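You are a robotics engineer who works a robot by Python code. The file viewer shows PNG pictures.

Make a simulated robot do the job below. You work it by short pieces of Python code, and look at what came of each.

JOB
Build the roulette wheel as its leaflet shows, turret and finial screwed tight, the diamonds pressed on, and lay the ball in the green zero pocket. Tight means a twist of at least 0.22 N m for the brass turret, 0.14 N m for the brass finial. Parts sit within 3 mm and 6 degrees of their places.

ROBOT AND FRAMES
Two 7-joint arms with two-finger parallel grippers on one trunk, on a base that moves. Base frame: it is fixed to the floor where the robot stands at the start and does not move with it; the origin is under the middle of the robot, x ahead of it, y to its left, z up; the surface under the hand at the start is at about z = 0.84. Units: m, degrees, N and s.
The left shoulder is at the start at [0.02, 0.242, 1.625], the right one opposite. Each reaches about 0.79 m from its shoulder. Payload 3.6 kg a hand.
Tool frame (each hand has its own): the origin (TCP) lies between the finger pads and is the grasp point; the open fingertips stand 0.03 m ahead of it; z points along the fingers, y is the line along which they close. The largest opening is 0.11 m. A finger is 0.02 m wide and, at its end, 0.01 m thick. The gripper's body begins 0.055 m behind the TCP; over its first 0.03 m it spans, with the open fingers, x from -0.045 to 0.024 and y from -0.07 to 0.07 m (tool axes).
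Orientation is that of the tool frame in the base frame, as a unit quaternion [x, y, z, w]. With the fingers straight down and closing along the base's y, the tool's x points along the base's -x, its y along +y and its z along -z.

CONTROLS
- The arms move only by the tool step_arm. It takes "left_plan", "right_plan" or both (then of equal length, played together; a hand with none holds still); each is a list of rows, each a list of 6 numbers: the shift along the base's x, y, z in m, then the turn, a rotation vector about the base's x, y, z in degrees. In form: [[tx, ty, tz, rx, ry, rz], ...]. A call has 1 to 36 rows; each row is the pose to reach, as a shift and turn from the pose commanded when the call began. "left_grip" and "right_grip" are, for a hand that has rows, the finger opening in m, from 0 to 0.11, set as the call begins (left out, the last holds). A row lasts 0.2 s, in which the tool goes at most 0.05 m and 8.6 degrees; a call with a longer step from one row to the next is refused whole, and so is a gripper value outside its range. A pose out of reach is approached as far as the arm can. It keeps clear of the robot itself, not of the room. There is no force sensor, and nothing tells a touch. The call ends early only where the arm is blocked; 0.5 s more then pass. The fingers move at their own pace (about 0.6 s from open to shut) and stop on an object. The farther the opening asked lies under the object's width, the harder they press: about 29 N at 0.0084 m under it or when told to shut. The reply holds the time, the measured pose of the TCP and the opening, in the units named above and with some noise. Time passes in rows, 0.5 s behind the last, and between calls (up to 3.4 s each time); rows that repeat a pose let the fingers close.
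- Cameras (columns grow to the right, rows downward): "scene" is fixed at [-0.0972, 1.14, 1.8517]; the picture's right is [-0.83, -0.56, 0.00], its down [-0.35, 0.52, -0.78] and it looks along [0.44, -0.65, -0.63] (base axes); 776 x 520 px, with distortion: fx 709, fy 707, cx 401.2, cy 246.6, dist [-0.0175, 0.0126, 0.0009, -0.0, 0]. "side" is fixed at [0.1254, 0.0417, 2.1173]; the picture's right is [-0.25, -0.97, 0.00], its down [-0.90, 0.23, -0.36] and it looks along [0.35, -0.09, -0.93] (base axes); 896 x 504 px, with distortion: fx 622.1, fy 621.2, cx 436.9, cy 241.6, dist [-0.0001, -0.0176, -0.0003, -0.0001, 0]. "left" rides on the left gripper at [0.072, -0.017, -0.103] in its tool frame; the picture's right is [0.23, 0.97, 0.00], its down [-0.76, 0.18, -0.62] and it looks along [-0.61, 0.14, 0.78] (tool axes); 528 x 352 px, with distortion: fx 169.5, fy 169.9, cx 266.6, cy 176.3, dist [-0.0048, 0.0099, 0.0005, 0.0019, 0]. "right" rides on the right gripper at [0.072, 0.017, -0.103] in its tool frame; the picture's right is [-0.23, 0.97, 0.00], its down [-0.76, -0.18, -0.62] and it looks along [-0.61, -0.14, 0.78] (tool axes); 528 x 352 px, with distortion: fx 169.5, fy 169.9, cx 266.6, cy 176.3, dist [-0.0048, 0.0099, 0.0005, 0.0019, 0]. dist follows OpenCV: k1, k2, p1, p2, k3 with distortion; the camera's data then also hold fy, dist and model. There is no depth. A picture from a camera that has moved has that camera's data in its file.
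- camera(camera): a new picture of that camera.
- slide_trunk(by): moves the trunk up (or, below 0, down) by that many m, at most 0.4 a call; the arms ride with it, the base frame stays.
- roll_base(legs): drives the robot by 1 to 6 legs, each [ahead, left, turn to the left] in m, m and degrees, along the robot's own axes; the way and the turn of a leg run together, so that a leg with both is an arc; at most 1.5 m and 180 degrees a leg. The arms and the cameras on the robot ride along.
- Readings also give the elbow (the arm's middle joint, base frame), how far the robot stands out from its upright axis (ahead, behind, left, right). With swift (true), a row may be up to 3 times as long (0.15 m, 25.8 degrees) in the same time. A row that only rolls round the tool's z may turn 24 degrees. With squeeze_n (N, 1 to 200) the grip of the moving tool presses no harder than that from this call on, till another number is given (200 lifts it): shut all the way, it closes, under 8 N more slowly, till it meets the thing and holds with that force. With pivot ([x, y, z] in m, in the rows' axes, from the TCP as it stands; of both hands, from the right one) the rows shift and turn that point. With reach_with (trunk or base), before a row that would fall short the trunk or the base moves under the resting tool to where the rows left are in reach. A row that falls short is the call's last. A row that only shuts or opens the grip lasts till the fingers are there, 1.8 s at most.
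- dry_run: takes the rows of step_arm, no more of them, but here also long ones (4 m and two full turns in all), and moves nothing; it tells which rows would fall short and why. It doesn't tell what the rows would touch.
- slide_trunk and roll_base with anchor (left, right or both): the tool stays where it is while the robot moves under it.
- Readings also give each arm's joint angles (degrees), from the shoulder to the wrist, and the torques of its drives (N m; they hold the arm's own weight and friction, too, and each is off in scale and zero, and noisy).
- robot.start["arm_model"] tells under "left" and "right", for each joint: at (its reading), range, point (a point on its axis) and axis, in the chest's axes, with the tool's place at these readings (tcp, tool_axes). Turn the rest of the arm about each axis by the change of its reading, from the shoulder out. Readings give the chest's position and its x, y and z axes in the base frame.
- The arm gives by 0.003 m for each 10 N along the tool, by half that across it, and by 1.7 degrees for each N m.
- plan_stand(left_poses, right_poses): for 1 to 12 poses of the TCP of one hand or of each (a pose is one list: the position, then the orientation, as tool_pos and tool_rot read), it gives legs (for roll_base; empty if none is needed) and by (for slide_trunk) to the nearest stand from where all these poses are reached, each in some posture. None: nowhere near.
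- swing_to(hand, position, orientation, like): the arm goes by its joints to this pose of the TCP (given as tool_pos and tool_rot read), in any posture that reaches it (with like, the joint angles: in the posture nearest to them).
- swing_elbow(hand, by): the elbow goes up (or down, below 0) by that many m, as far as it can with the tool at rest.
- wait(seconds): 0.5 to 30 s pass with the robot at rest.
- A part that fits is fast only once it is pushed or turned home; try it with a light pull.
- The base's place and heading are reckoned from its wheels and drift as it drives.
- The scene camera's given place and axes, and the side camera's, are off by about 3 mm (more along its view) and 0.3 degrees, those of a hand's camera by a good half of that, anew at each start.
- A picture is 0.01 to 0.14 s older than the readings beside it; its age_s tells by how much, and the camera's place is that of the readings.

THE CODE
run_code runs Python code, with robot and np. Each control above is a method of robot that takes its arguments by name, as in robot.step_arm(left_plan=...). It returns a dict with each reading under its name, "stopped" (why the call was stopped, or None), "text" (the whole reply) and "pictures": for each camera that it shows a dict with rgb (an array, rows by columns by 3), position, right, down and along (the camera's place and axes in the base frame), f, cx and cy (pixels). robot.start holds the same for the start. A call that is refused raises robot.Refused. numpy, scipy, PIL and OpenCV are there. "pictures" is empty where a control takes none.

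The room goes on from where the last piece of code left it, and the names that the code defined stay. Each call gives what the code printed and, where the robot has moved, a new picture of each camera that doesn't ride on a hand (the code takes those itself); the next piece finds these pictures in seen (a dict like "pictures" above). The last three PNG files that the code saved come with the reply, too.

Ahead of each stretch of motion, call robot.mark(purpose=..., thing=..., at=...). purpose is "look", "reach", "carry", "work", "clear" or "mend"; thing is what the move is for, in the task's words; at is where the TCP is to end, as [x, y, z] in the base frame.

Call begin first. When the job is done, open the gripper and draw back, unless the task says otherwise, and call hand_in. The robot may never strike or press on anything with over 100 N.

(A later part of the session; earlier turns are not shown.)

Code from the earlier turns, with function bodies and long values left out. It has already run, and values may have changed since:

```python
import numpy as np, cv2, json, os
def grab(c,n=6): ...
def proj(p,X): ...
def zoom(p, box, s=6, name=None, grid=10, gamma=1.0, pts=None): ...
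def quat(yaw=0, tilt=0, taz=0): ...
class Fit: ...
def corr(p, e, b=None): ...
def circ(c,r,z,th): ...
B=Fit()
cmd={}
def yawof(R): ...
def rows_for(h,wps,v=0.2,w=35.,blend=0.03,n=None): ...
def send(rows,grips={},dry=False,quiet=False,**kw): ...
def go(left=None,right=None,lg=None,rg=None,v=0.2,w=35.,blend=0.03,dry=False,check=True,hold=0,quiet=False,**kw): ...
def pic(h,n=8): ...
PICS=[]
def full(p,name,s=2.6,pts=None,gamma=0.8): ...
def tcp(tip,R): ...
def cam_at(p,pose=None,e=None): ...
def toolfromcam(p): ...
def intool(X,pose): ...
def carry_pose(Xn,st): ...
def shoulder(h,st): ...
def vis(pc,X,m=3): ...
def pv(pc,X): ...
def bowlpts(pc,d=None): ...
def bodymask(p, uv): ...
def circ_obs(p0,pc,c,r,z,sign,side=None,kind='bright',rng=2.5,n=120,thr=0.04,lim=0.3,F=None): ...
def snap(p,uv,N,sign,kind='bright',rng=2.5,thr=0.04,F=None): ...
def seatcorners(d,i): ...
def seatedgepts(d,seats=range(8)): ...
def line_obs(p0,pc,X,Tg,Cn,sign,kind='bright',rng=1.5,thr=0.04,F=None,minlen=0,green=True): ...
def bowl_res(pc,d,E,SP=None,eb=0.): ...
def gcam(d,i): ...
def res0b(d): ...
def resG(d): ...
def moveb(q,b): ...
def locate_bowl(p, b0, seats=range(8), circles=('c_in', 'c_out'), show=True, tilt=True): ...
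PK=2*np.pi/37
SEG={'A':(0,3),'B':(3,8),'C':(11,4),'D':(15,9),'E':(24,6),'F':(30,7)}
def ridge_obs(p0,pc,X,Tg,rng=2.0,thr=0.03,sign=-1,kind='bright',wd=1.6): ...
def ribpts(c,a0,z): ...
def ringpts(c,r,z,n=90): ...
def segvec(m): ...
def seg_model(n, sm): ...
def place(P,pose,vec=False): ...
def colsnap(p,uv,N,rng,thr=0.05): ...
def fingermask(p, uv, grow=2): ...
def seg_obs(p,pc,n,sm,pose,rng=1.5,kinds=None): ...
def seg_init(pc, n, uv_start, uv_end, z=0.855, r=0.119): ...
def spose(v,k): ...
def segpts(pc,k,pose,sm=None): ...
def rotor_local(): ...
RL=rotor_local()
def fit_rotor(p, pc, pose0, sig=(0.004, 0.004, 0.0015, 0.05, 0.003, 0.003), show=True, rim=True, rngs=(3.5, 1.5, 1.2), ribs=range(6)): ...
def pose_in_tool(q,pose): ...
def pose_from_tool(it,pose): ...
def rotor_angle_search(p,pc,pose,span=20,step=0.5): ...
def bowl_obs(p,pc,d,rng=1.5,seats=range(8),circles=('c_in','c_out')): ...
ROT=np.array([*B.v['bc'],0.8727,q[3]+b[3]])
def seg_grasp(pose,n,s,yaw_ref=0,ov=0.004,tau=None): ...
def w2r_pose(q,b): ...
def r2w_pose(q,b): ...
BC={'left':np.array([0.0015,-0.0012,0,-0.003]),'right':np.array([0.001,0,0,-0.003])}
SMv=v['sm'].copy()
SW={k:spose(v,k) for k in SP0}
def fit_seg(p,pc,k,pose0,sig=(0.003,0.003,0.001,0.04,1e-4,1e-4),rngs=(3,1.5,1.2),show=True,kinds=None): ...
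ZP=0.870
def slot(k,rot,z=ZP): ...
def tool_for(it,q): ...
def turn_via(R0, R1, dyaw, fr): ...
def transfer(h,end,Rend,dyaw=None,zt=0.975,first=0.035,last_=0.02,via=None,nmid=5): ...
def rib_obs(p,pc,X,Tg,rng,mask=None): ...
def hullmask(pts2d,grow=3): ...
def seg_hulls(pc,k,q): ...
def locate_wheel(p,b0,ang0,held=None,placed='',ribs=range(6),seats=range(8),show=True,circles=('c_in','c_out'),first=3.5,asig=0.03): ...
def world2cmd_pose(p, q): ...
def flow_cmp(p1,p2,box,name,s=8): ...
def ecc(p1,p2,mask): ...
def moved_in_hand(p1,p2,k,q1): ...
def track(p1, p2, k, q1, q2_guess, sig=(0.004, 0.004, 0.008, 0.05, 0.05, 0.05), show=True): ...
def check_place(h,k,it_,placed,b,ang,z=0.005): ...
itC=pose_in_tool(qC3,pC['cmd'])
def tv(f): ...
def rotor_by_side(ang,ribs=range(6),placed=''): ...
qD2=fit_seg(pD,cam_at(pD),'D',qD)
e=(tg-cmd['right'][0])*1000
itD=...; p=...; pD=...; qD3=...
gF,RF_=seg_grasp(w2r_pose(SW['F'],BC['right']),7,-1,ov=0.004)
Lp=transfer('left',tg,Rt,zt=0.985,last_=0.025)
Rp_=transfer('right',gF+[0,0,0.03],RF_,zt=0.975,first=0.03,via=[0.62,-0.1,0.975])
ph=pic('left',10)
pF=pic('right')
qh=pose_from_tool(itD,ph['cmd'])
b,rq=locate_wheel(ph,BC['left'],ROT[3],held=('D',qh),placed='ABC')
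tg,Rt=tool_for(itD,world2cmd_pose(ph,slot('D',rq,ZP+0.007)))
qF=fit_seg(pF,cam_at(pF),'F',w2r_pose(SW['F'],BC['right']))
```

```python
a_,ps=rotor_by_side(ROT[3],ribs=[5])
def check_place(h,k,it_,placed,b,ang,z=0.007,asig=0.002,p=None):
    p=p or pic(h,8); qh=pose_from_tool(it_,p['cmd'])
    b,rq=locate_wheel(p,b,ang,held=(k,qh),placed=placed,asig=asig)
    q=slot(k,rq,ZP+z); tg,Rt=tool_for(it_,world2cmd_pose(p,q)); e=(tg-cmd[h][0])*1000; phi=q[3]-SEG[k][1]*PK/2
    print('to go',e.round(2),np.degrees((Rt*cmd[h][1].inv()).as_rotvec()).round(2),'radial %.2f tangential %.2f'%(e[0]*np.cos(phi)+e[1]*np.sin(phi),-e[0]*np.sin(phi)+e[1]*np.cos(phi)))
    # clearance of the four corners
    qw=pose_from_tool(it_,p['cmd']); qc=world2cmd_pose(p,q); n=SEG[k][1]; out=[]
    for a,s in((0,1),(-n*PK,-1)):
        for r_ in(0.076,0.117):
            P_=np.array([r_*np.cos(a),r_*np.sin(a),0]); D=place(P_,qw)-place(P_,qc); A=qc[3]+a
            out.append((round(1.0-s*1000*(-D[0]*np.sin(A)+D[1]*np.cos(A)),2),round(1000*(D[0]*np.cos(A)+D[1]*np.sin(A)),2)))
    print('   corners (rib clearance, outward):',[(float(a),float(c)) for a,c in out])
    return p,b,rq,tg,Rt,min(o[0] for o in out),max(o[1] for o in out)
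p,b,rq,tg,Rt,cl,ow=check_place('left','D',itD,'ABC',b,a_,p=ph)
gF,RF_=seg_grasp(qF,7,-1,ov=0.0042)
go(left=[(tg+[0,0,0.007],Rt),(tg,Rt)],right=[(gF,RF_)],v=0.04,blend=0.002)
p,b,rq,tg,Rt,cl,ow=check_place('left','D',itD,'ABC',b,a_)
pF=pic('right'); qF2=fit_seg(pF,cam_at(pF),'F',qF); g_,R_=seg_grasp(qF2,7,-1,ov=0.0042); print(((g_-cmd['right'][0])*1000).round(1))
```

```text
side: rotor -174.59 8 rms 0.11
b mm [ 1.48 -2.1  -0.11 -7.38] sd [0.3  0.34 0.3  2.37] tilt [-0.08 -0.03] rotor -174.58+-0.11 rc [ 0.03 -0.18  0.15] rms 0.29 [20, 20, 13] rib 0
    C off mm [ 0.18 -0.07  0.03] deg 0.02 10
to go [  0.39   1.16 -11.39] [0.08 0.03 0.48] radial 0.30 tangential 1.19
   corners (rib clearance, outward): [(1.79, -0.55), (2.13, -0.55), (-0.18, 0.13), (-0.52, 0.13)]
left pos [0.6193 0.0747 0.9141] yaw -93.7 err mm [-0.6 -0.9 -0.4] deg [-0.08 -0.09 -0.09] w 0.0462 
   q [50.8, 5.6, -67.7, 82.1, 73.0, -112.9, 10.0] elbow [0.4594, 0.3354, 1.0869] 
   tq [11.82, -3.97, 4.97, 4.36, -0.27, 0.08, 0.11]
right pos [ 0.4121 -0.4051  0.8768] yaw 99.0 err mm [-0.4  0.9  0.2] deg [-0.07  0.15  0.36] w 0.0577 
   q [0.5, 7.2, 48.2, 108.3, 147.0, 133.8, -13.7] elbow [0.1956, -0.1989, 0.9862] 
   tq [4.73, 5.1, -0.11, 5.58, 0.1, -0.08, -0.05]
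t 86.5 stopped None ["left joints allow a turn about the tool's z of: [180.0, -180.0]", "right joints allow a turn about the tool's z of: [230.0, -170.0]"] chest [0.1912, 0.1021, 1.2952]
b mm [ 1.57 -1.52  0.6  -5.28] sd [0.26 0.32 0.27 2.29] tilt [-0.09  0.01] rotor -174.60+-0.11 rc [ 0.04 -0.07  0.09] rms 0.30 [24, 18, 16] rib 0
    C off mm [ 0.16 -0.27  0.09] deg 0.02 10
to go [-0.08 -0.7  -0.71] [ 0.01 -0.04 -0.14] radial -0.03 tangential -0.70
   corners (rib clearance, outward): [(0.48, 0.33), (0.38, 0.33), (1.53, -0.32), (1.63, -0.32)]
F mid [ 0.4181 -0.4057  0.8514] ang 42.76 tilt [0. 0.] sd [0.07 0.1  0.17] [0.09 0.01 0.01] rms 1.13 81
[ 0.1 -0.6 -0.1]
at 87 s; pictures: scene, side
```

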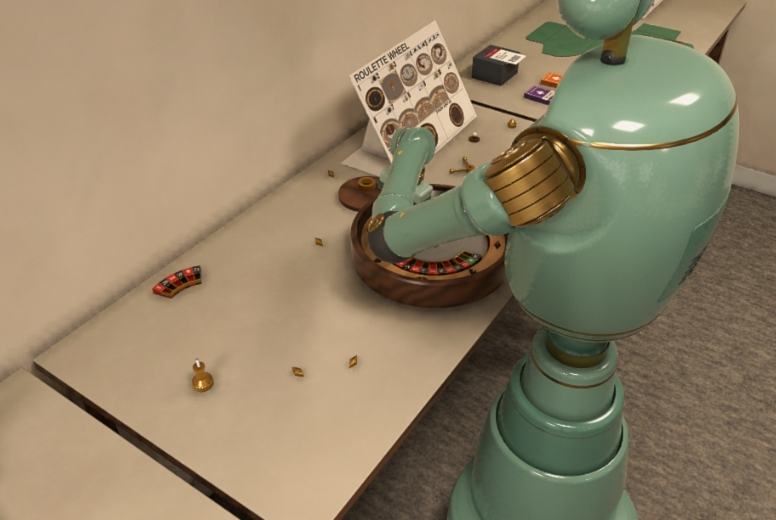

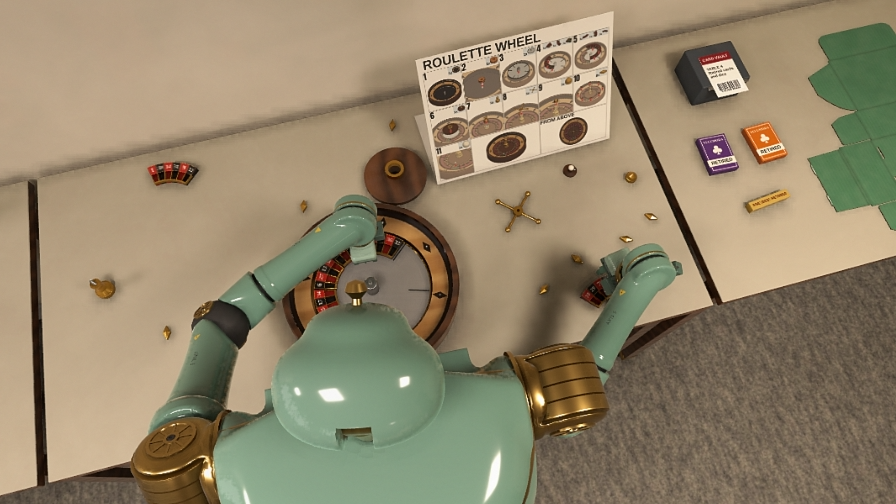

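```python
go(left=[(cmd['left'][0]+[0.0001,-0.0006,-0.0006],None)],v=0.02,quiet=True)
p,b,rq,tg,Rt,cl,ow=check_place('left','D',itD,'ABC',b,a_)
if cl>0.45 and ow<0.8:
    pre=p; robot.mark(purpose='clear',thing='9-pocket segment',at=list(cmd['left'][0]+[0,0,0.05]))
    send({'left':[[0]*6],'right':[[0]*6]},{'left':0.056,'right':0.0},squeeze_n=14)
    p=pic('left',8); b,rq=locate_wheel(p,b,rq[3],placed='ABCD',asig=0.004)
    qt=track(pre,p,'D',pose_from_tool(itD,pre['cmd']),world2cmd_pose(p,slot('D',rq)))
    zoom(p,(190,0,340,205),5.5,'a.png',gamma=0.8,pts=segpts(p['cam'],'D',slot('D',rq),SMv))
    pF=pic('right'); qF3=fit_seg(pF,cam_at(pF),'F',qF2); itF=pose_in_tool(qF3,pF['cmd'])
```

```text
b mm [ 1.9  -1.15  0.36 -4.64] sd [0.27 0.33 0.27 2.33] tilt [-0.12 -0.01] rotor -174.60+-0.11 rc [ 0.04 -0.07  0.09] rms 0.28 [23, 17, 15] rib 0
    C off mm [ 0.14 -0.26  0.09] deg 0.03 10
to go [-0.51 -0.52  0.13] [ 0.04 -0.02 -0.18] radial -0.47 tangential -0.56
   corners (rib clearance, outward): [(0.9, 0.51), (0.78, 0.51), (1.74, 0.16), (1.87, 0.16)]
left pos [0.6202 0.0746 0.9147] yaw -93.7 err mm [ 0.2 -0.4  0.8] deg [-0.08 -0.09 -0.09] w 0.0562 
   q [50.8, 5.6, -67.7, 82.1, 72.9, -112.8, 10.0] elbow [0.4582, 0.3374, 1.0919] 
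   tq [11.86, -3.38, 4.97, 3.66, -0.19, 0.06, 0.11]
right pos [ 0.4125 -0.4053  0.8766] yaw 98.6 err mm [0.  0.7 0. ] deg [-0.2   0.3  -0.13] w 0.0466 
   q [0.6, 7.2, 48.0, 108.3, 146.7, 133.8, -13.3] elbow [0.1987, -0.2017, 0.9851] 
   tq [5.17, 5.71, 0.22, 6.04, 0.24, 0.04, -0.04]
t 88.0 stopped None ["left joints allow a turn about the tool's z of: [180.0, -180.0]", "right joints allow a turn about the tool's z of: [230.0, -170.0]"] chest [0.191, 0.1019, 1.2952]
b mm [ 1.21 -1.36  0.46 -5.09] sd [0.24 0.29 0.25 2.12] tilt [-0.12  0.06] rotor -174.65+-0.18 rc [ 0.19 -0.09  0.86] rms 0.68 [29, 16, 18] rib 0
    C off mm [ 0.12 -0.35 -0.02] deg 0.09 10
    D off mm [ 0.65 -0.    0.88] deg -0.17 67
track D shift from guess mm [0.76 0.13 1.82] deg [-0.3   0.04  0.28] rms 0.19 5949
F mid [ 0.4184 -0.4057  0.8522] ang 42.82 tilt [0. 0.] sd [0.07 0.1  0.17] [0.09 0.01 0.01] rms 1.04 79
at 88 s; pictures: scene, side, a.png
```

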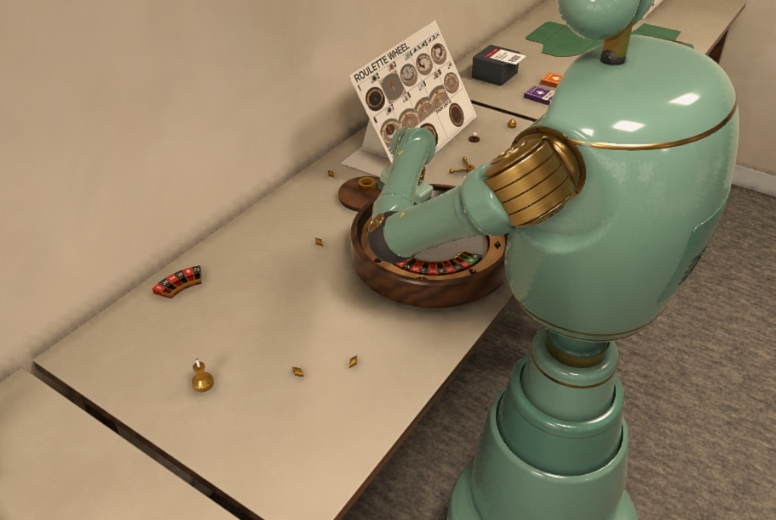

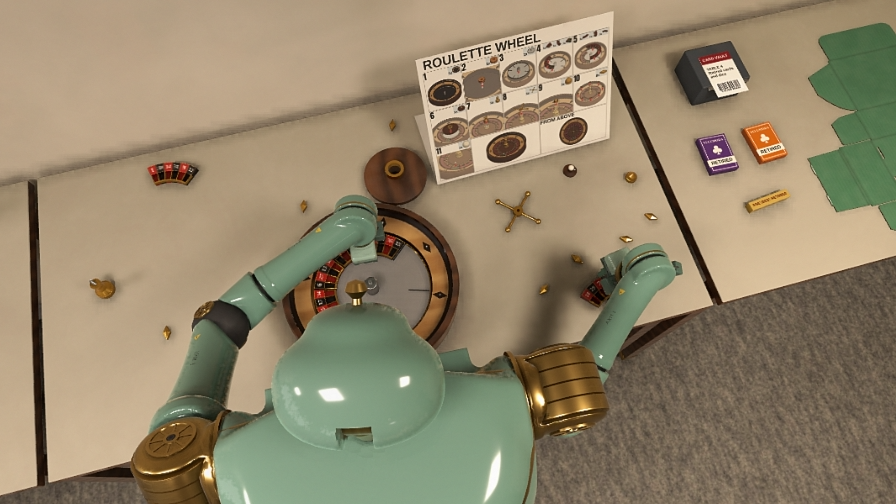

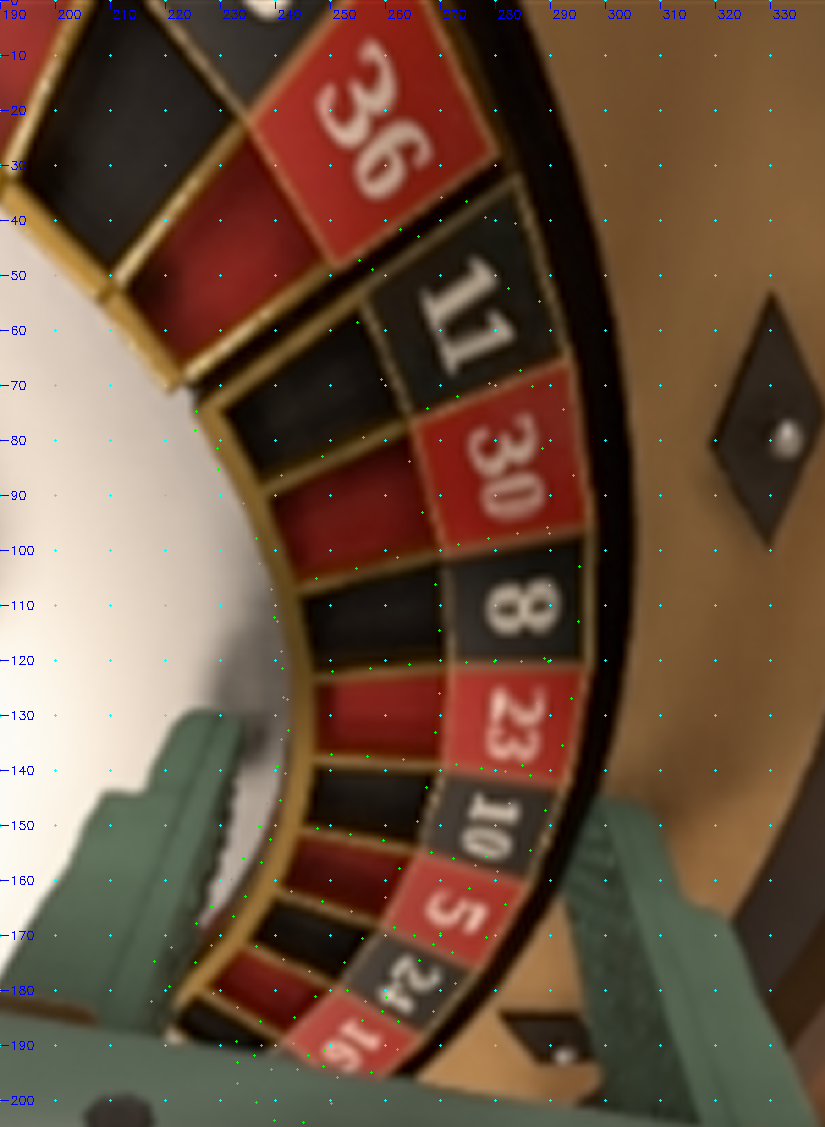

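```python
ROT[3]=np.radians(-174.65)
tg,Rt=tool_for(itF,w2r_pose(slot('F',ROT,ZP+0.019),BC['right'])); print(tg,yawof(Rt))
robot.mark(purpose='carry',thing='7-pocket segment',at=list(tg-[0,0,0.012]))
Lp=transfer('left',[0.56,0.42,0.985],quat(-75,10,15),zt=0.985); Rp_=transfer('right',tg,Rt,dyaw=211,zt=0.98,last_=0.025,nmid=7,via=[0.52,-0.25,0.98])
go(left=Lp,right=Rp_,v=0.2,w=41,blend=0.02,lg=0.058,dry=True)
```

```text
[0.46090592 0.02139338 0.92513091] -50.52265869610134
dry: 29 right hand would fall short: row 24, 25, 26, 27, 28, 29 (row 24: joint 6, 7 at its end (1 is at the shoulder); short by 0.008 m and 94.0 degrees; another posture of the arm reaches the last pose; with reach_with the robot looks for a place from which the rows are in reach)
at 88 s; pictures: scene, side
```

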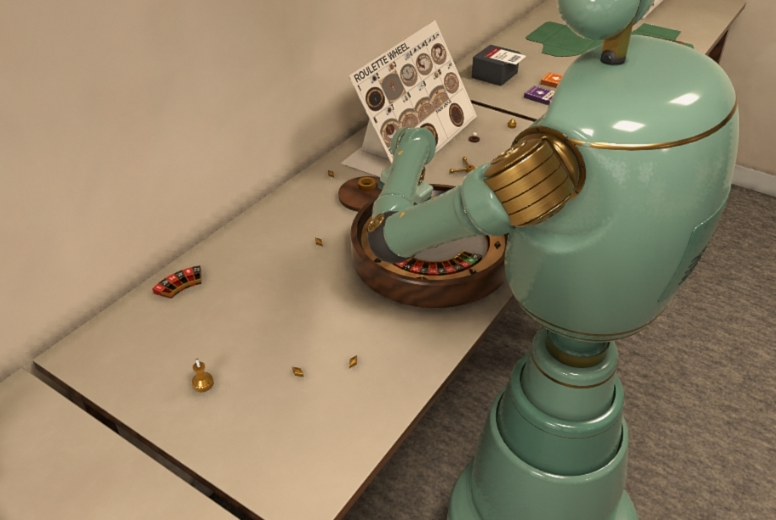

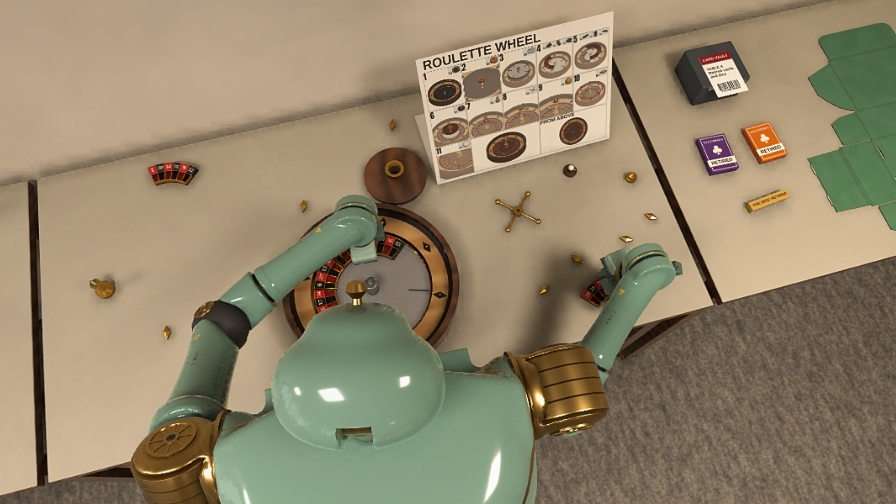

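```python
p0,R0=cmd['right']; dy=(yawof(Rt)-yawof(R0))%360; print(dy)
def tv(f): return turn_via(R0,Rt,dy,f)
def mk(f1,f2,f3,x=0.47,z=0.972):
    return [(p0+[0,0,0.03],R0),([p0[0]+0.02,p0[1]+0.06,z-0.02],tv(f1)),([x,-0.19,z],tv(f2)),([(x+tg[0])/2,-0.06,z],tv((f2+f3)/2)),([tg[0],tg[1],z-0.005],tv(f3)),(tg+[0,0,0.02],Rt),(tg,Rt)]
for a in [(0.15,0.45,0.9),(0.1,0.35,0.85),(0.15,0.45,0.9,0.52),(0.15,0.45,0.9,0.43),(0.1,0.3,0.7)]:
    print(a,end=' '); go(left=Lp,right=mk(*a),v=0.2,w=41,blend=0.02,dry=True)
```

```text
210.81124537912982
(0.15, 0.45, 0.9) dry: 29 right hand would fall short: row 24, 25, 26, 27, 28, 29 (row 24: joint 6, 7 at its end (1 is at the shoulder); short by 0.004 m and 95.0 degrees; another posture of the arm reaches the last pose; with reach_with the robot looks for a place from which the rows are in reach)
(0.1, 0.35, 0.85) dry: 29 right hand would fall short: row 24, 25, 26, 27, 28, 29 (row 24: joint 6, 7 at its end (1 is at the shoulder); short by 0.003 m and 95.0 degrees; another posture of the arm reaches the last pose; with reach_with the robot looks for a place from which the rows are in reach)
(0.15, 0.45, 0.9, 0.52) dry: 29 right hand would fall short: row 24, 25, 26, 27, 28, 29 (row 24: joint 6, 7 at its end (1 is at the shoulder); short by 0.005 m and 94.0 degrees; another posture of the arm reaches the last pose; with reach_with the robot looks for a place from which the rows are in reach)
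(0.15, 0.45, 0.9, 0.43) dry: 29 right hand would fall short: row 24, 25, 26, 27, 28, 29 (row 24: joint 6, 7 at its end (1 is at the shoulder); short by 0.005 m and 95.0 degrees; another posture of the arm reaches the last pose; with reach_with the robot looks for a place from which the rows are in reach)
(0.1, 0.3, 0.7) dry: 29 right hand would fall short: row 24, 25, 26, 27, 28, 29 (row 24: joint 6, 7 at its end (1 is at the shoulder); short by 0.001 m and 93.0 degrees; another posture of the arm reaches the last pose; with reach_with the robot looks for a place from which the rows are in reach)
at 88 s; pictures: scene, side
```

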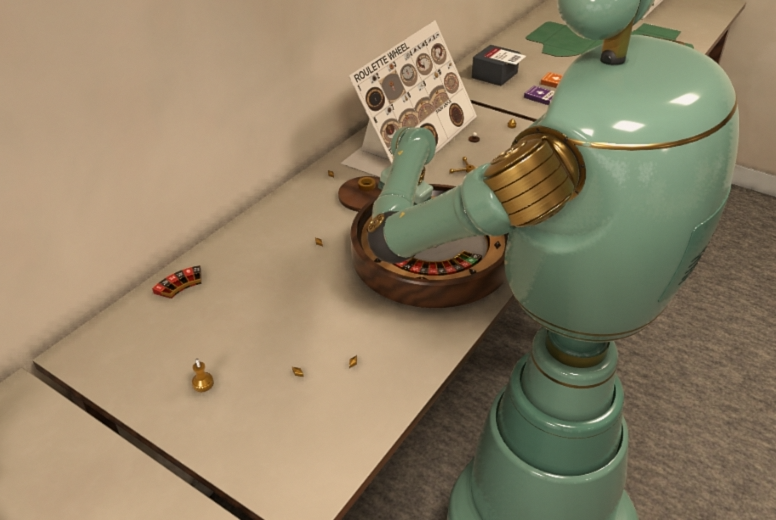

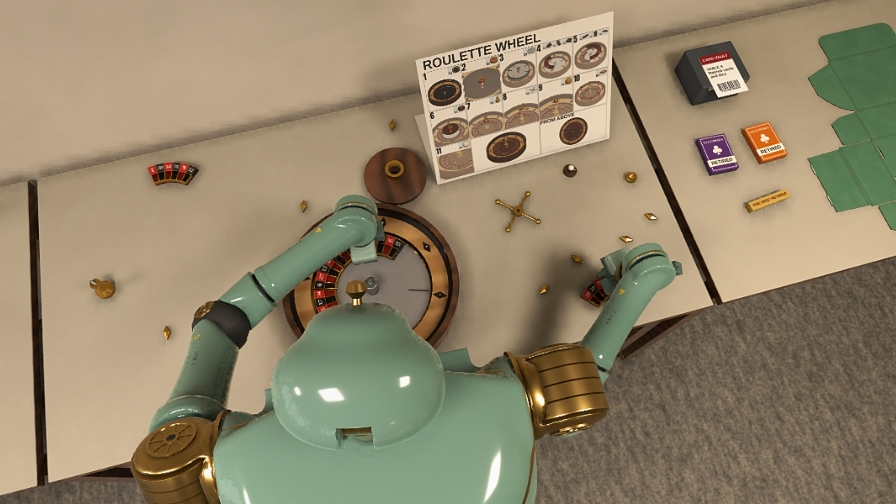

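```python
_rows_for=rows_for
def rows_for(h,wps,v=0.2,w=35.,blend=0.03,n=None):
    R_=np.array(_rows_for(h,wps,v,w,blend,n)); prev=np.zeros(3)
    for r in R_:
        rv=r[3:].copy(); a=np.linalg.norm(rv)
        if a>1e-6:
            c=[rv+k*360*rv/a for k in(-1,0,1)]; r[3:]=min(c,key=lambda x:np.linalg.norm(x-prev))
        prev=r[3:]
    return R_.tolist()
go(left=Lp,right=Rp_,v=0.2,w=41,blend=0.02,dry=True)
R_=np.array(rows_for('right',Rp_,0.2,41,0.02)); print(np.linalg.norm(np.diff(R_[:,3:],axis=0),axis=1).round(1))
```

```text
dry: 29 every row is in reach
[4.8 8.1 8.1 8.1 8.1 8.1 8.1 8.1 8.1 8.1 8.1 8.1 8.1 8.1 8.1 8.1 8.1 8.1
 8.1 8.1 8.1 8.1 8.1 8.1 8.1 8.  2.9 0. ]
at 88 s; pictures: scene, side
```

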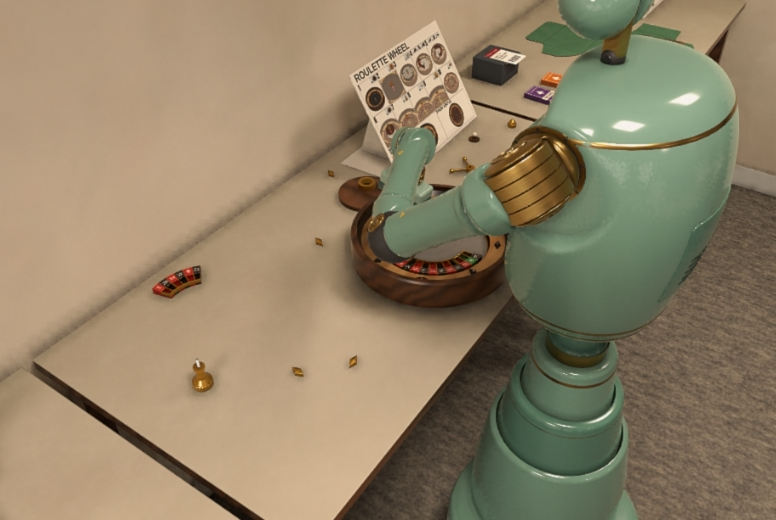

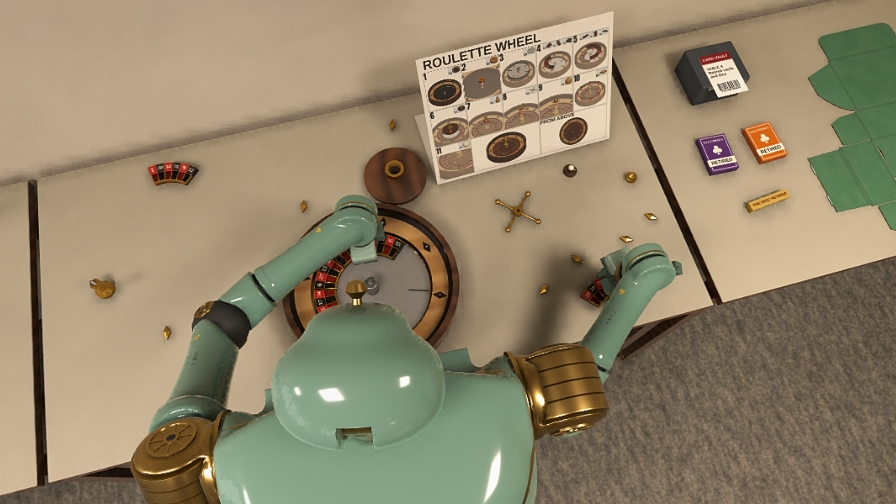

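```python
go(left=Lp,right=Rp_,v=0.2,w=41,blend=0.02,lg=0.058)
ph=pic('right',10)
qh=pose_from_tool(itF,ph['cmd']); qt=track(pF,ph,'F',qF3,qh,sig=(0.001,0.001,0.001,0.02,0.02,0.02))
a_,ps=rotor_by_side(ROT[3],ribs=[4,5])
p,b,rq,tg,Rt,cl,ow=check_place('right','F',itF,'ABCD',BC['right'],ROT[3],p=ph)
full(ph,'a.png',pts=np.vstack([pv(ph['cam'],place(RL[0],rq)),segpts(cam_at(ph),'F',qh,SMv)]+[segpts(ph['cam'],k,slot(k,rq),SMv) for k in 'ABCD']),gamma=0.7)
pl=pic('left'); full(pl,'b.png')
zoom(ps,(300,220,440,320),9,'c.png',grid=0,gamma=0.8,pts=np.vstack([segpts(corr(ps,B.v['side']),k,slot(k,ROT),SMv) for k in 'BCD']))
```

```text
left pos [0.5592 0.4208 0.985 ] yaw -74.9 err mm [-0.8  0.8 -0. ] deg [0.05 0.11 0.09] w 0.0585 
   q [31.6, 65.4, -42.2, 123.2, 90.2, -106.5, 8.7] elbow [0.3223, 0.614, 1.1725] 
   tq [6.88, 7.21, 6.1, 2.34, -0.27, 0.12, 0.1]
right pos [0.4605 0.0237 0.922 ] yaw -50.8 err mm [-0.4  2.3 -3.1] deg [ 0.06 -0.07 -0.24] w 0.0465 
   q [39.5, 18.2, -67.1, 111.4, 164.0, 151.5, -118.0] elbow [0.3823, -0.2201, 1.0531] 
   tq [10.93, -2.5, 3.49, 4.53, 0.19, 0.2, 0.02]
t 94.2 stopped None ["left joints allow a turn about the tool's z of: [180.0, -160.0]", "right joints allow a turn about the tool's z of: [300.0, -50.0]"] chest [0.19, 0.1046, 1.2949]
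track F shift from guess mm [-0.03  0.07 -0.08] deg [ 0.02  0.25 -0.23] rms 0.37 5282
side: rotor -173.12 1 rms 0.38
b mm [ 1.89  1.01 -1.23 -3.98] sd [0.24 0.4  0.28 2.15] tilt [-0.   -0.02] rotor -174.66+-0.11 rc [ 0.24 -0.11  0.73] rms 0.56 [18, 18, 11] rib 0
    A off mm [ 0.13 -0.66  0.06] deg -0.14 10
    D off mm [0.83 0.22 0.68] deg -0.47 21
to go [ -0.2   -0.69 -10.47] [0.   0.02 0.05] radial 0.59 tangential 0.41
   corners (rib clearance, outward): [(0.99, -0.67), (1.03, -0.67), (0.34, -0.32), (0.3, -0.32)]
at 94 s; pictures: scene, side, a.png, b.png, c.png
```

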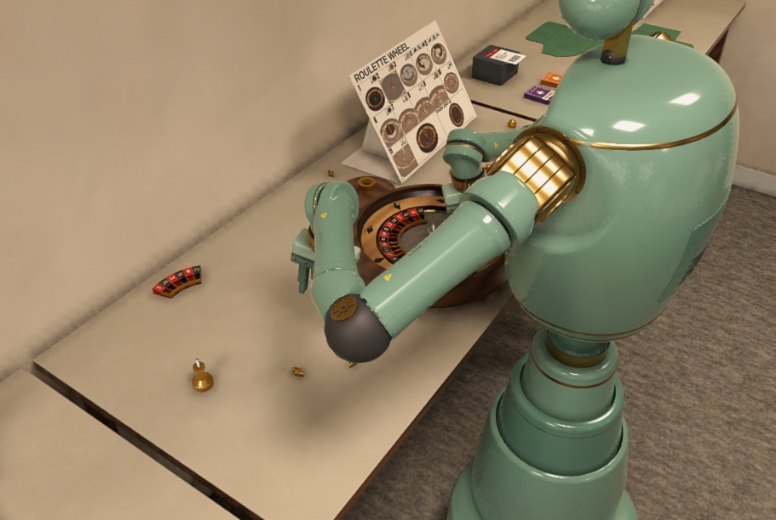

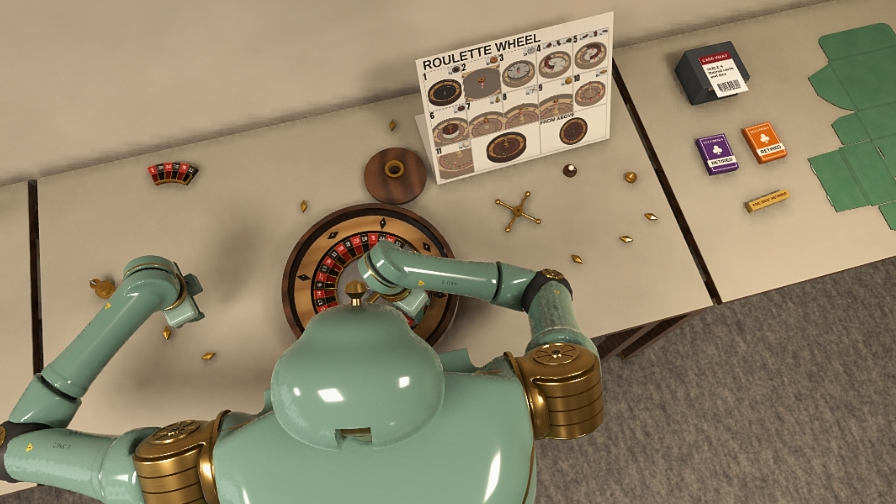

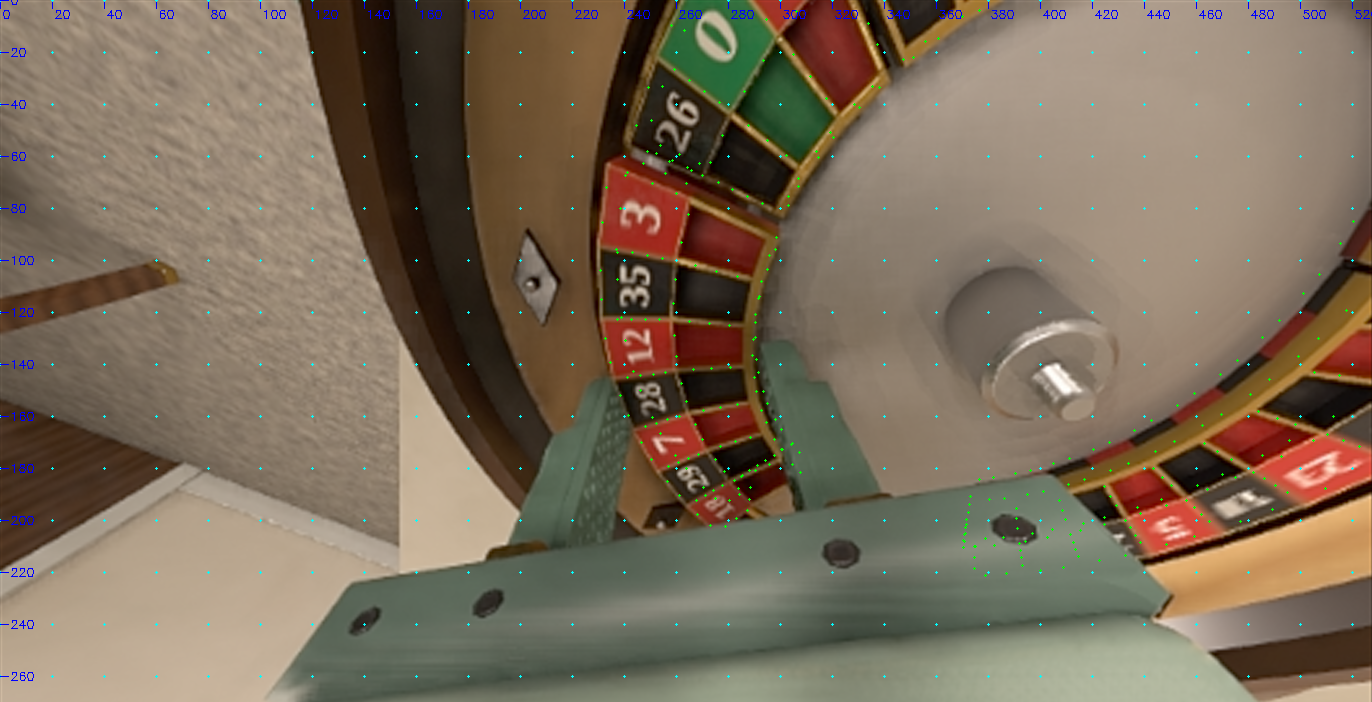

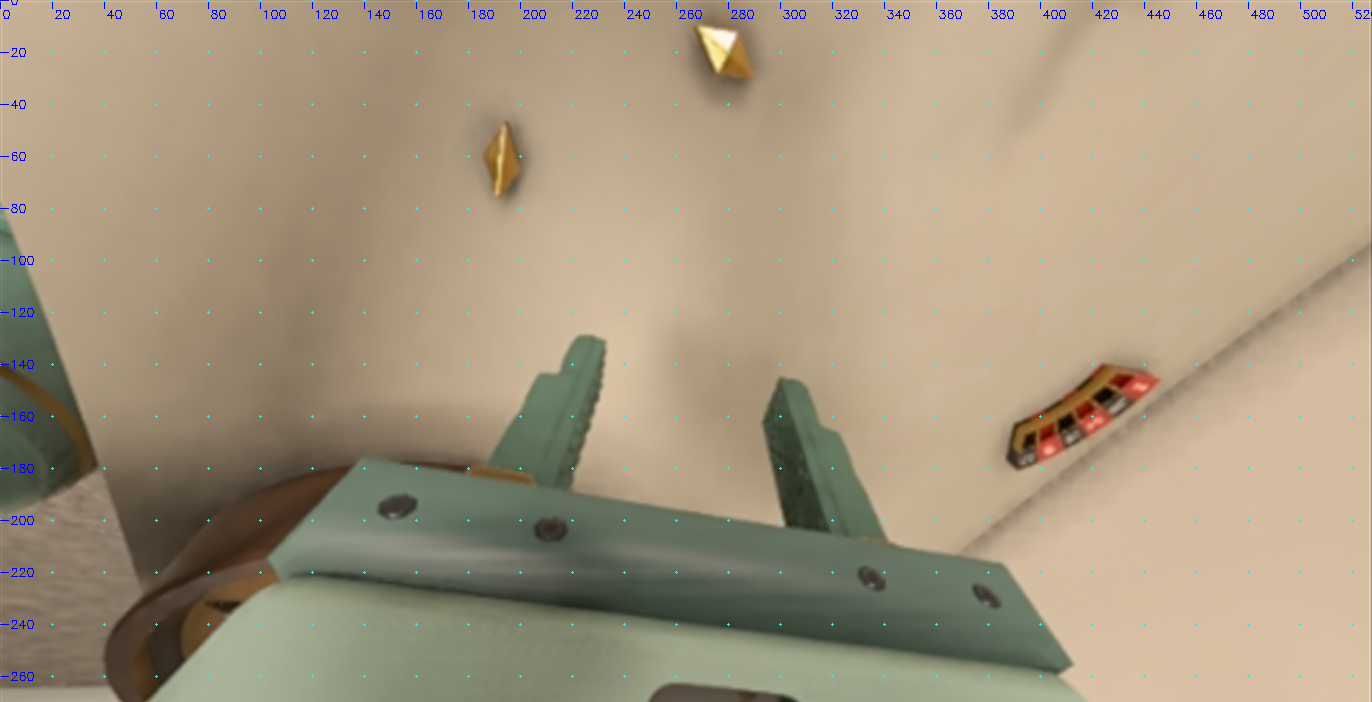

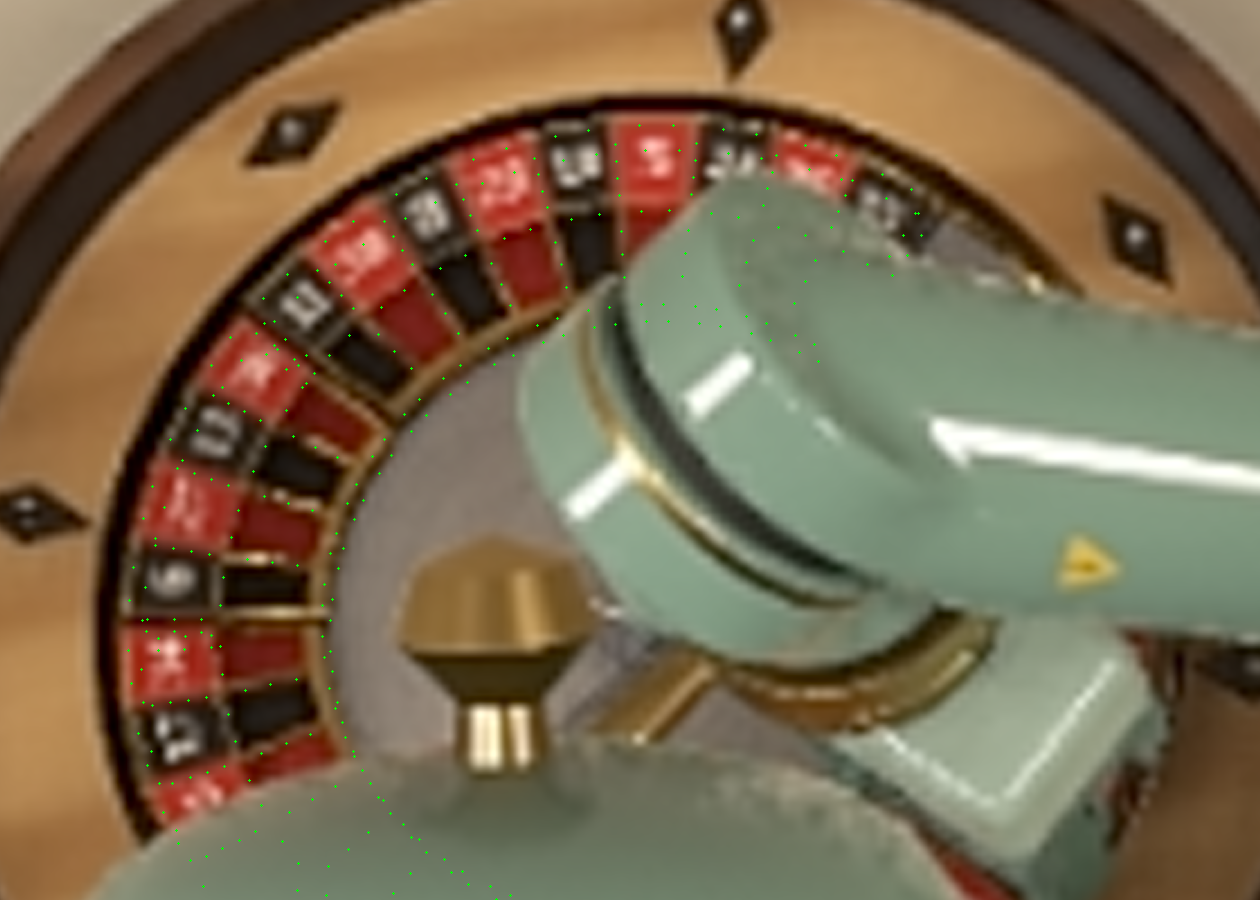

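```python
zoom(ph,(400,70,528,225),8,'a.png',grid=0,gamma=0.7,pts=np.vstack([segpts(ph['cam'],k,slot(k,rq),SMv) for k in 'CD']))
pc=ph['cam']
for nm,cam_,pp in [('right',ph['cam'],ph),('side',corr(ps,B.v['side']),ps)]:
    for k in 'BCD':
        try:
            q=fit_seg(pp,cam_,k,slot(k,rq),sig=(0.002,0.002,0.002,0.01,0.003,0.003),rngs=(2.5,1.5,1.2)); n=SEG[k][1]; m=np.array([0.096*np.cos(n*PK/2),-0.096*np.sin(n*PK/2),0.012]); print('  ',nm,((place(m,q)-place(m,slot(k,ROT)))*1000).round(2))
        except Exception as e: print(nm,k,'n/a')
psc=grab('scene',8); pcs=corr(psc,B.v['scene']); q=fit_seg(psc,pcs,'D',slot('D',rq),sig=(0.002,0.002,0.002,0.01,0.003,0.003),rngs=(1.5,1.2))
zoom(psc,(365,190,445,265),12,'b.png',grid=0,gamma=0.7,pts=np.vstack([segpts(pcs,k,slot(k,ROT),SMv) for k in 'CD']))
```

```text
B mid [0.4882 0.1651 0.8821] ang -203.77 tilt [-0.  0.] sd [0.93 1.03 1.97] [0.53 0.17 0.17] rms 0.23 3
   right [ 0.85 -0.08  0.13]
C mid [0.5818 0.162  0.8825] ang -281.63 tilt [-0. -0.] sd [1.61 1.48 1.53] [0.56 0.17 0.17] rms 0.17 2
   right [0.78 0.02 0.53]
D mid [0.626  0.0728 0.8854] ang -320.54 tilt [-0.03 -0.15] sd [0.59 0.08 0.48] [0.2  0.16 0.16] rms 0.98 35
   right [-1.08  0.33  3.35]
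B mid [0.4887 0.166  0.8823] ang -203.52 tilt [-0. -0.] sd [0.64 0.47 1.87] [0.43 0.17 0.17] rms 1.11 29
   side [1.28 0.89 0.33]
C mid [0.5816 0.162  0.8836] ang -281.90 tilt [-0.01 -0.02] sd [0.68 0.24 1.82] [0.35 0.17 0.17] rms 1.08 49
   side [0.58 0.06 1.58]
D mid [0.6277 0.0725 0.8859] ang -320.29 tilt [ 0.01 -0.02] sd [0.7  0.15 1.68] [0.2  0.17 0.17] rms 1.08 73
   side [0.69 0.06 3.92]
D mid [0.6278 0.0726 0.8838] ang -320.53 tilt [0.1  0.06] sd [0.86 1.29 1.16] [0.23 0.14 0.17] rms 1.25 93
at 94 s; pictures: a.png, b.png
```

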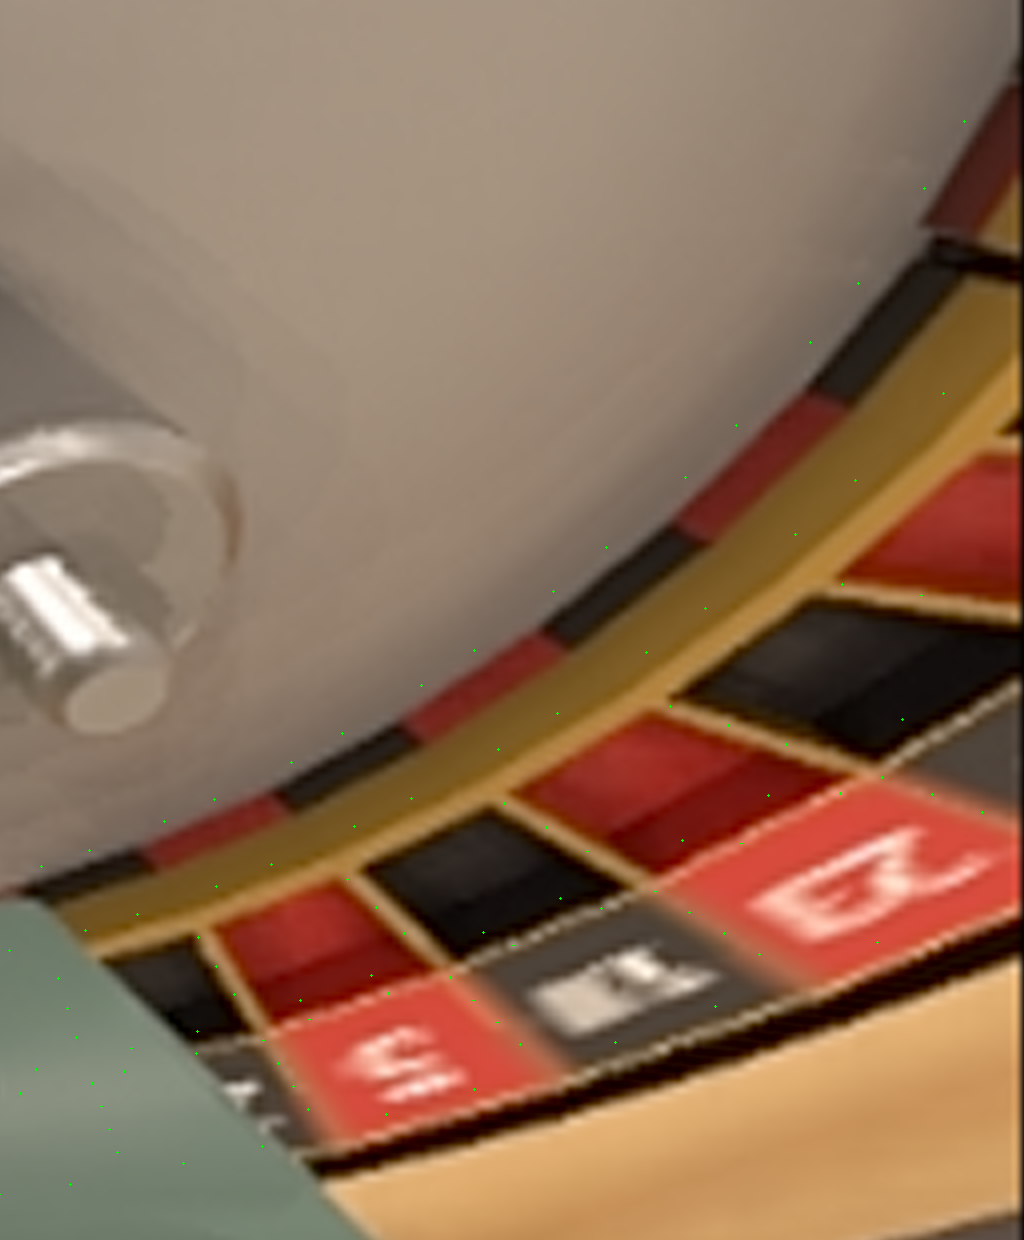

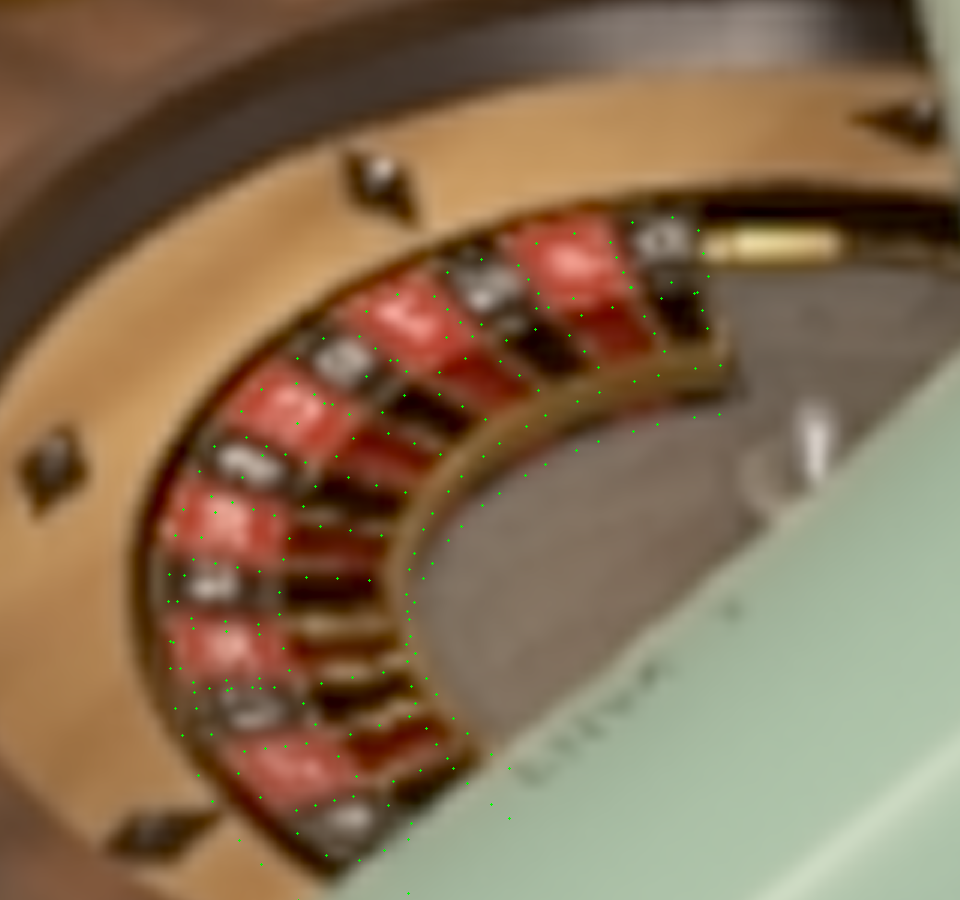

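```python
def multi_fit(views,ks,rot,show=True,tilt=0.03,kinds=None):
    F=Fit()
    for k in ks: F.add(k,np.zeros(6),[0.002,0.002,0.003,0.02,tilt,tilt])
    for i,_ in enumerate(views): F.add('v%d'%i,np.zeros(6),[0.0003]*3+[0.0002 if views[i][0]['name'] in('side','scene') else 0.001]*3)
    PM={k:seg_model(SEG[k][1],SMv)[0] for k in ks}
    def sq(v,k):
        q=slot(k,rot); n=SEG[k][1]; m=np.array([0.096*np.cos(n*PK/2),-0.096*np.sin(n*PK/2),0]); M=place(m,q)+v[k][:3]; q[3:]+=v[k][3:]; q[:3]=M-place(m,q,True); return q
    for rg in (3,1.5,1.2):
        E=[]
        for i,(p_,pc,kk,mk) in enumerate(views):
            for k in kk:
                if k not in ks: continue
                j,uv,N=seg_obs(p_,corr(pc,F.v['v%d'%i]),SEG[k][1],SMv,sq(F.v,k),rng=rg if p_['name'] in('left','right') else min(rg,1.5),kinds=kinds or ['col','fret','mid','ibot','itop'])
                if mk is not None and len(j): m=mk(uv); j,uv,N=j[m],uv[m],N[m]
                if len(j): E.append((i,k,j,uv,N))
        F.solve(lambda v:[((proj(corr(views[i][1],v['v%d'%i]),place(PM[k][j],sq(v,k)))-uv)*N).sum(1)/0.45 for i,k,j,uv,N in E],nfev=10)
    if show:
        for k in ks:
            q=sq(F.v,k); n=SEG[k][1]; phi=q[3]-n*PK/2; o=F.v[k]*1000
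            zs=[round(float((place(np.array([r*np.cos(a),r*np.sin(a),0]),q)[2]-ZP)*1000),1) for r,a in[(0.096,0),(0.117,-n*PK/2),(0.096,-n*PK)]]
            print(k,'radial %.2f tang %.2f z %.2f (sd %.2f)'%(o[0]*np.cos(phi)+o[1]*np.sin(phi),-o[0]*np.sin(phi)+o[1]*np.cos(phi),o[2],F.sd[k][2]*1000),'deg',np.degrees(F.v[k][3:]).round(2),'z start/outer/end',zs,[(i,len(j)) for i,kk,j,_,_ in E if kk==k])
        print('rms',round(F.rms,2))
    return {k:sq(F.v,k) for k in ks}
rel=[q for q in PICS if 'cam' in q and q['w']>0.054 and q.get('sq')]
print([(q['name'],q['t'],list(q['sq'])) for q in rel])
views=[(rel[0],rel[0]['cam'],'A',None),(rel[1],rel[1]['cam'],'B',None),(rel[2],rel[2]['cam'],'BC',None),(rel[3],rel[3]['cam'],'ABCD',None),(ph,ph['cam'],'ABCD',hullmask(seg_hulls(cam_at(ph),'F',qh))),(ps,corr(ps,B.v['side']),'BCD',None),(psc,pcs,'CD',None)]
_=multi_fit(views,'ABCD',ROT)
```

```text
[('right', 59.2, ['A']), ('left', 70.1, ['B']), ('right', 80.2, ['B', 'C']), ('left', 88.0, ['A', 'B', 'C', 'D'])]
A radial 0.35 tang 0.58 z -1.27 (sd 0.35) deg [ 1.36 -1.05  3.26] z start/outer/end [-0.8, -0.1, -2.1] [(0, 17), (3, 4), (4, 14)]
B radial -0.12 tang -0.47 z 1.72 (sd 0.29) deg [ 0.55 -0.21 -0.31] z start/outer/end [1.7, 1.6, 2.0] [(1, 72), (2, 14), (3, 2), (4, 3), (5, 22)]
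C radial -0.31 tang 0.04 z 1.93 (sd 0.30) deg [-0.21 -0.32  1.51] z start/outer/end [2.7, 1.5, 1.4] [(2, 25), (3, 17), (4, 2), (5, 35), (6, 26)]
D radial 0.32 tang 0.26 z 1.97 (sd 0.26) deg [-0.07 -0.02  0.64] z start/outer/end [2.2, 1.7, 2.4] [(3, 73), (4, 32), (5, 54), (6, 75)]
rms 0.78
at 94 s; pictures: none, as the robot has not moved
```

```python
def cyl_sil(pc,c,r,zs):
    v=np.array(c[:2])-pc['position'][:2]; D=np.linalg.norm(v); a=np.arctan2(v[1],v[0]); b_=np.arccos(r/D)
    X=[[c[0]+r*np.cos(a+np.pi+s*b_),c[1]+r*np.sin(a+np.pi+s*b_),z] for s in(1,-1) for z in zs]
    return np.array(X)
hv=[q for q in PICS if 'cam' in q and 57<=q['t']<=95 and 'rot' in q]
print([(q['name'],q['t']) for q in hv])
F=Fit(); F.add('c',ROT[:2],0.001); F.add('r',[0.0147],0.001); F.add('z',[0.871],0.003)
zs=np.linspace(0.876,0.900,6)
for it in range(3):
    v=F.v; E=[]
    for q in hv:
        pc=q['cam']; t,uv,N=circ_obs(q,pc,v['c'],v['r'][0],v['z'][0],1,'near',rng=3 if it==0 else 1.5,n=48,thr=0.03,lim=0.3)
        X=cyl_sil(pc,v['c'],v['r'][0],zs); i,u2,N2=line_obs(q,pc,X,np.tile([0,0,1.],(len(X),1)),np.c_[np.tile(v['c'],(len(X),1)),X[:,2]],1,rng=2,thr=0.03)
        E.append((pc,t,uv,N,i,u2,N2))
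    F.solve(lambda v:[x for pc,t,uv,N,i,u2,N2 in E for x in(((proj(pc,circ(v['c'],v['r'][0],v['z'][0],t))-uv)*N).sum(1)/0.4,((proj(pc,cyl_sil(pc,v['c'],v['r'][0],zs)[i])-u2)*N2).sum(1)/0.4)])
print(F.v,F.sd,F.rms)
```

```text
[('right', 57.2), ('right', 58.6), ('right', 59.2), ('left', 65.3), ('left', 66.8), ('left', 67.4), ('left', 68.3), ('left', 68.9), ('left', 70.1), ('right', 76.2), ('right', 77.6), ('right', 78.5), ('right', 79.1), ('right', 80.2), ('left', 85.0), ('left', 86.5), ('left', 87.0), ('left', 88.0), ('right', 94.2)]
{'c': array([0.53141604, 0.07907012]), 'r': array([0.01389226]), 'z': array([0.87115193])} {'c': array([2.34832609e-05, 2.37480066e-05]), 'r': array([2.00418265e-05]), 'z': array([6.82390942e-05])} 1.1990154479860227
at 94 s; pictures: none, as the robot has not moved
```

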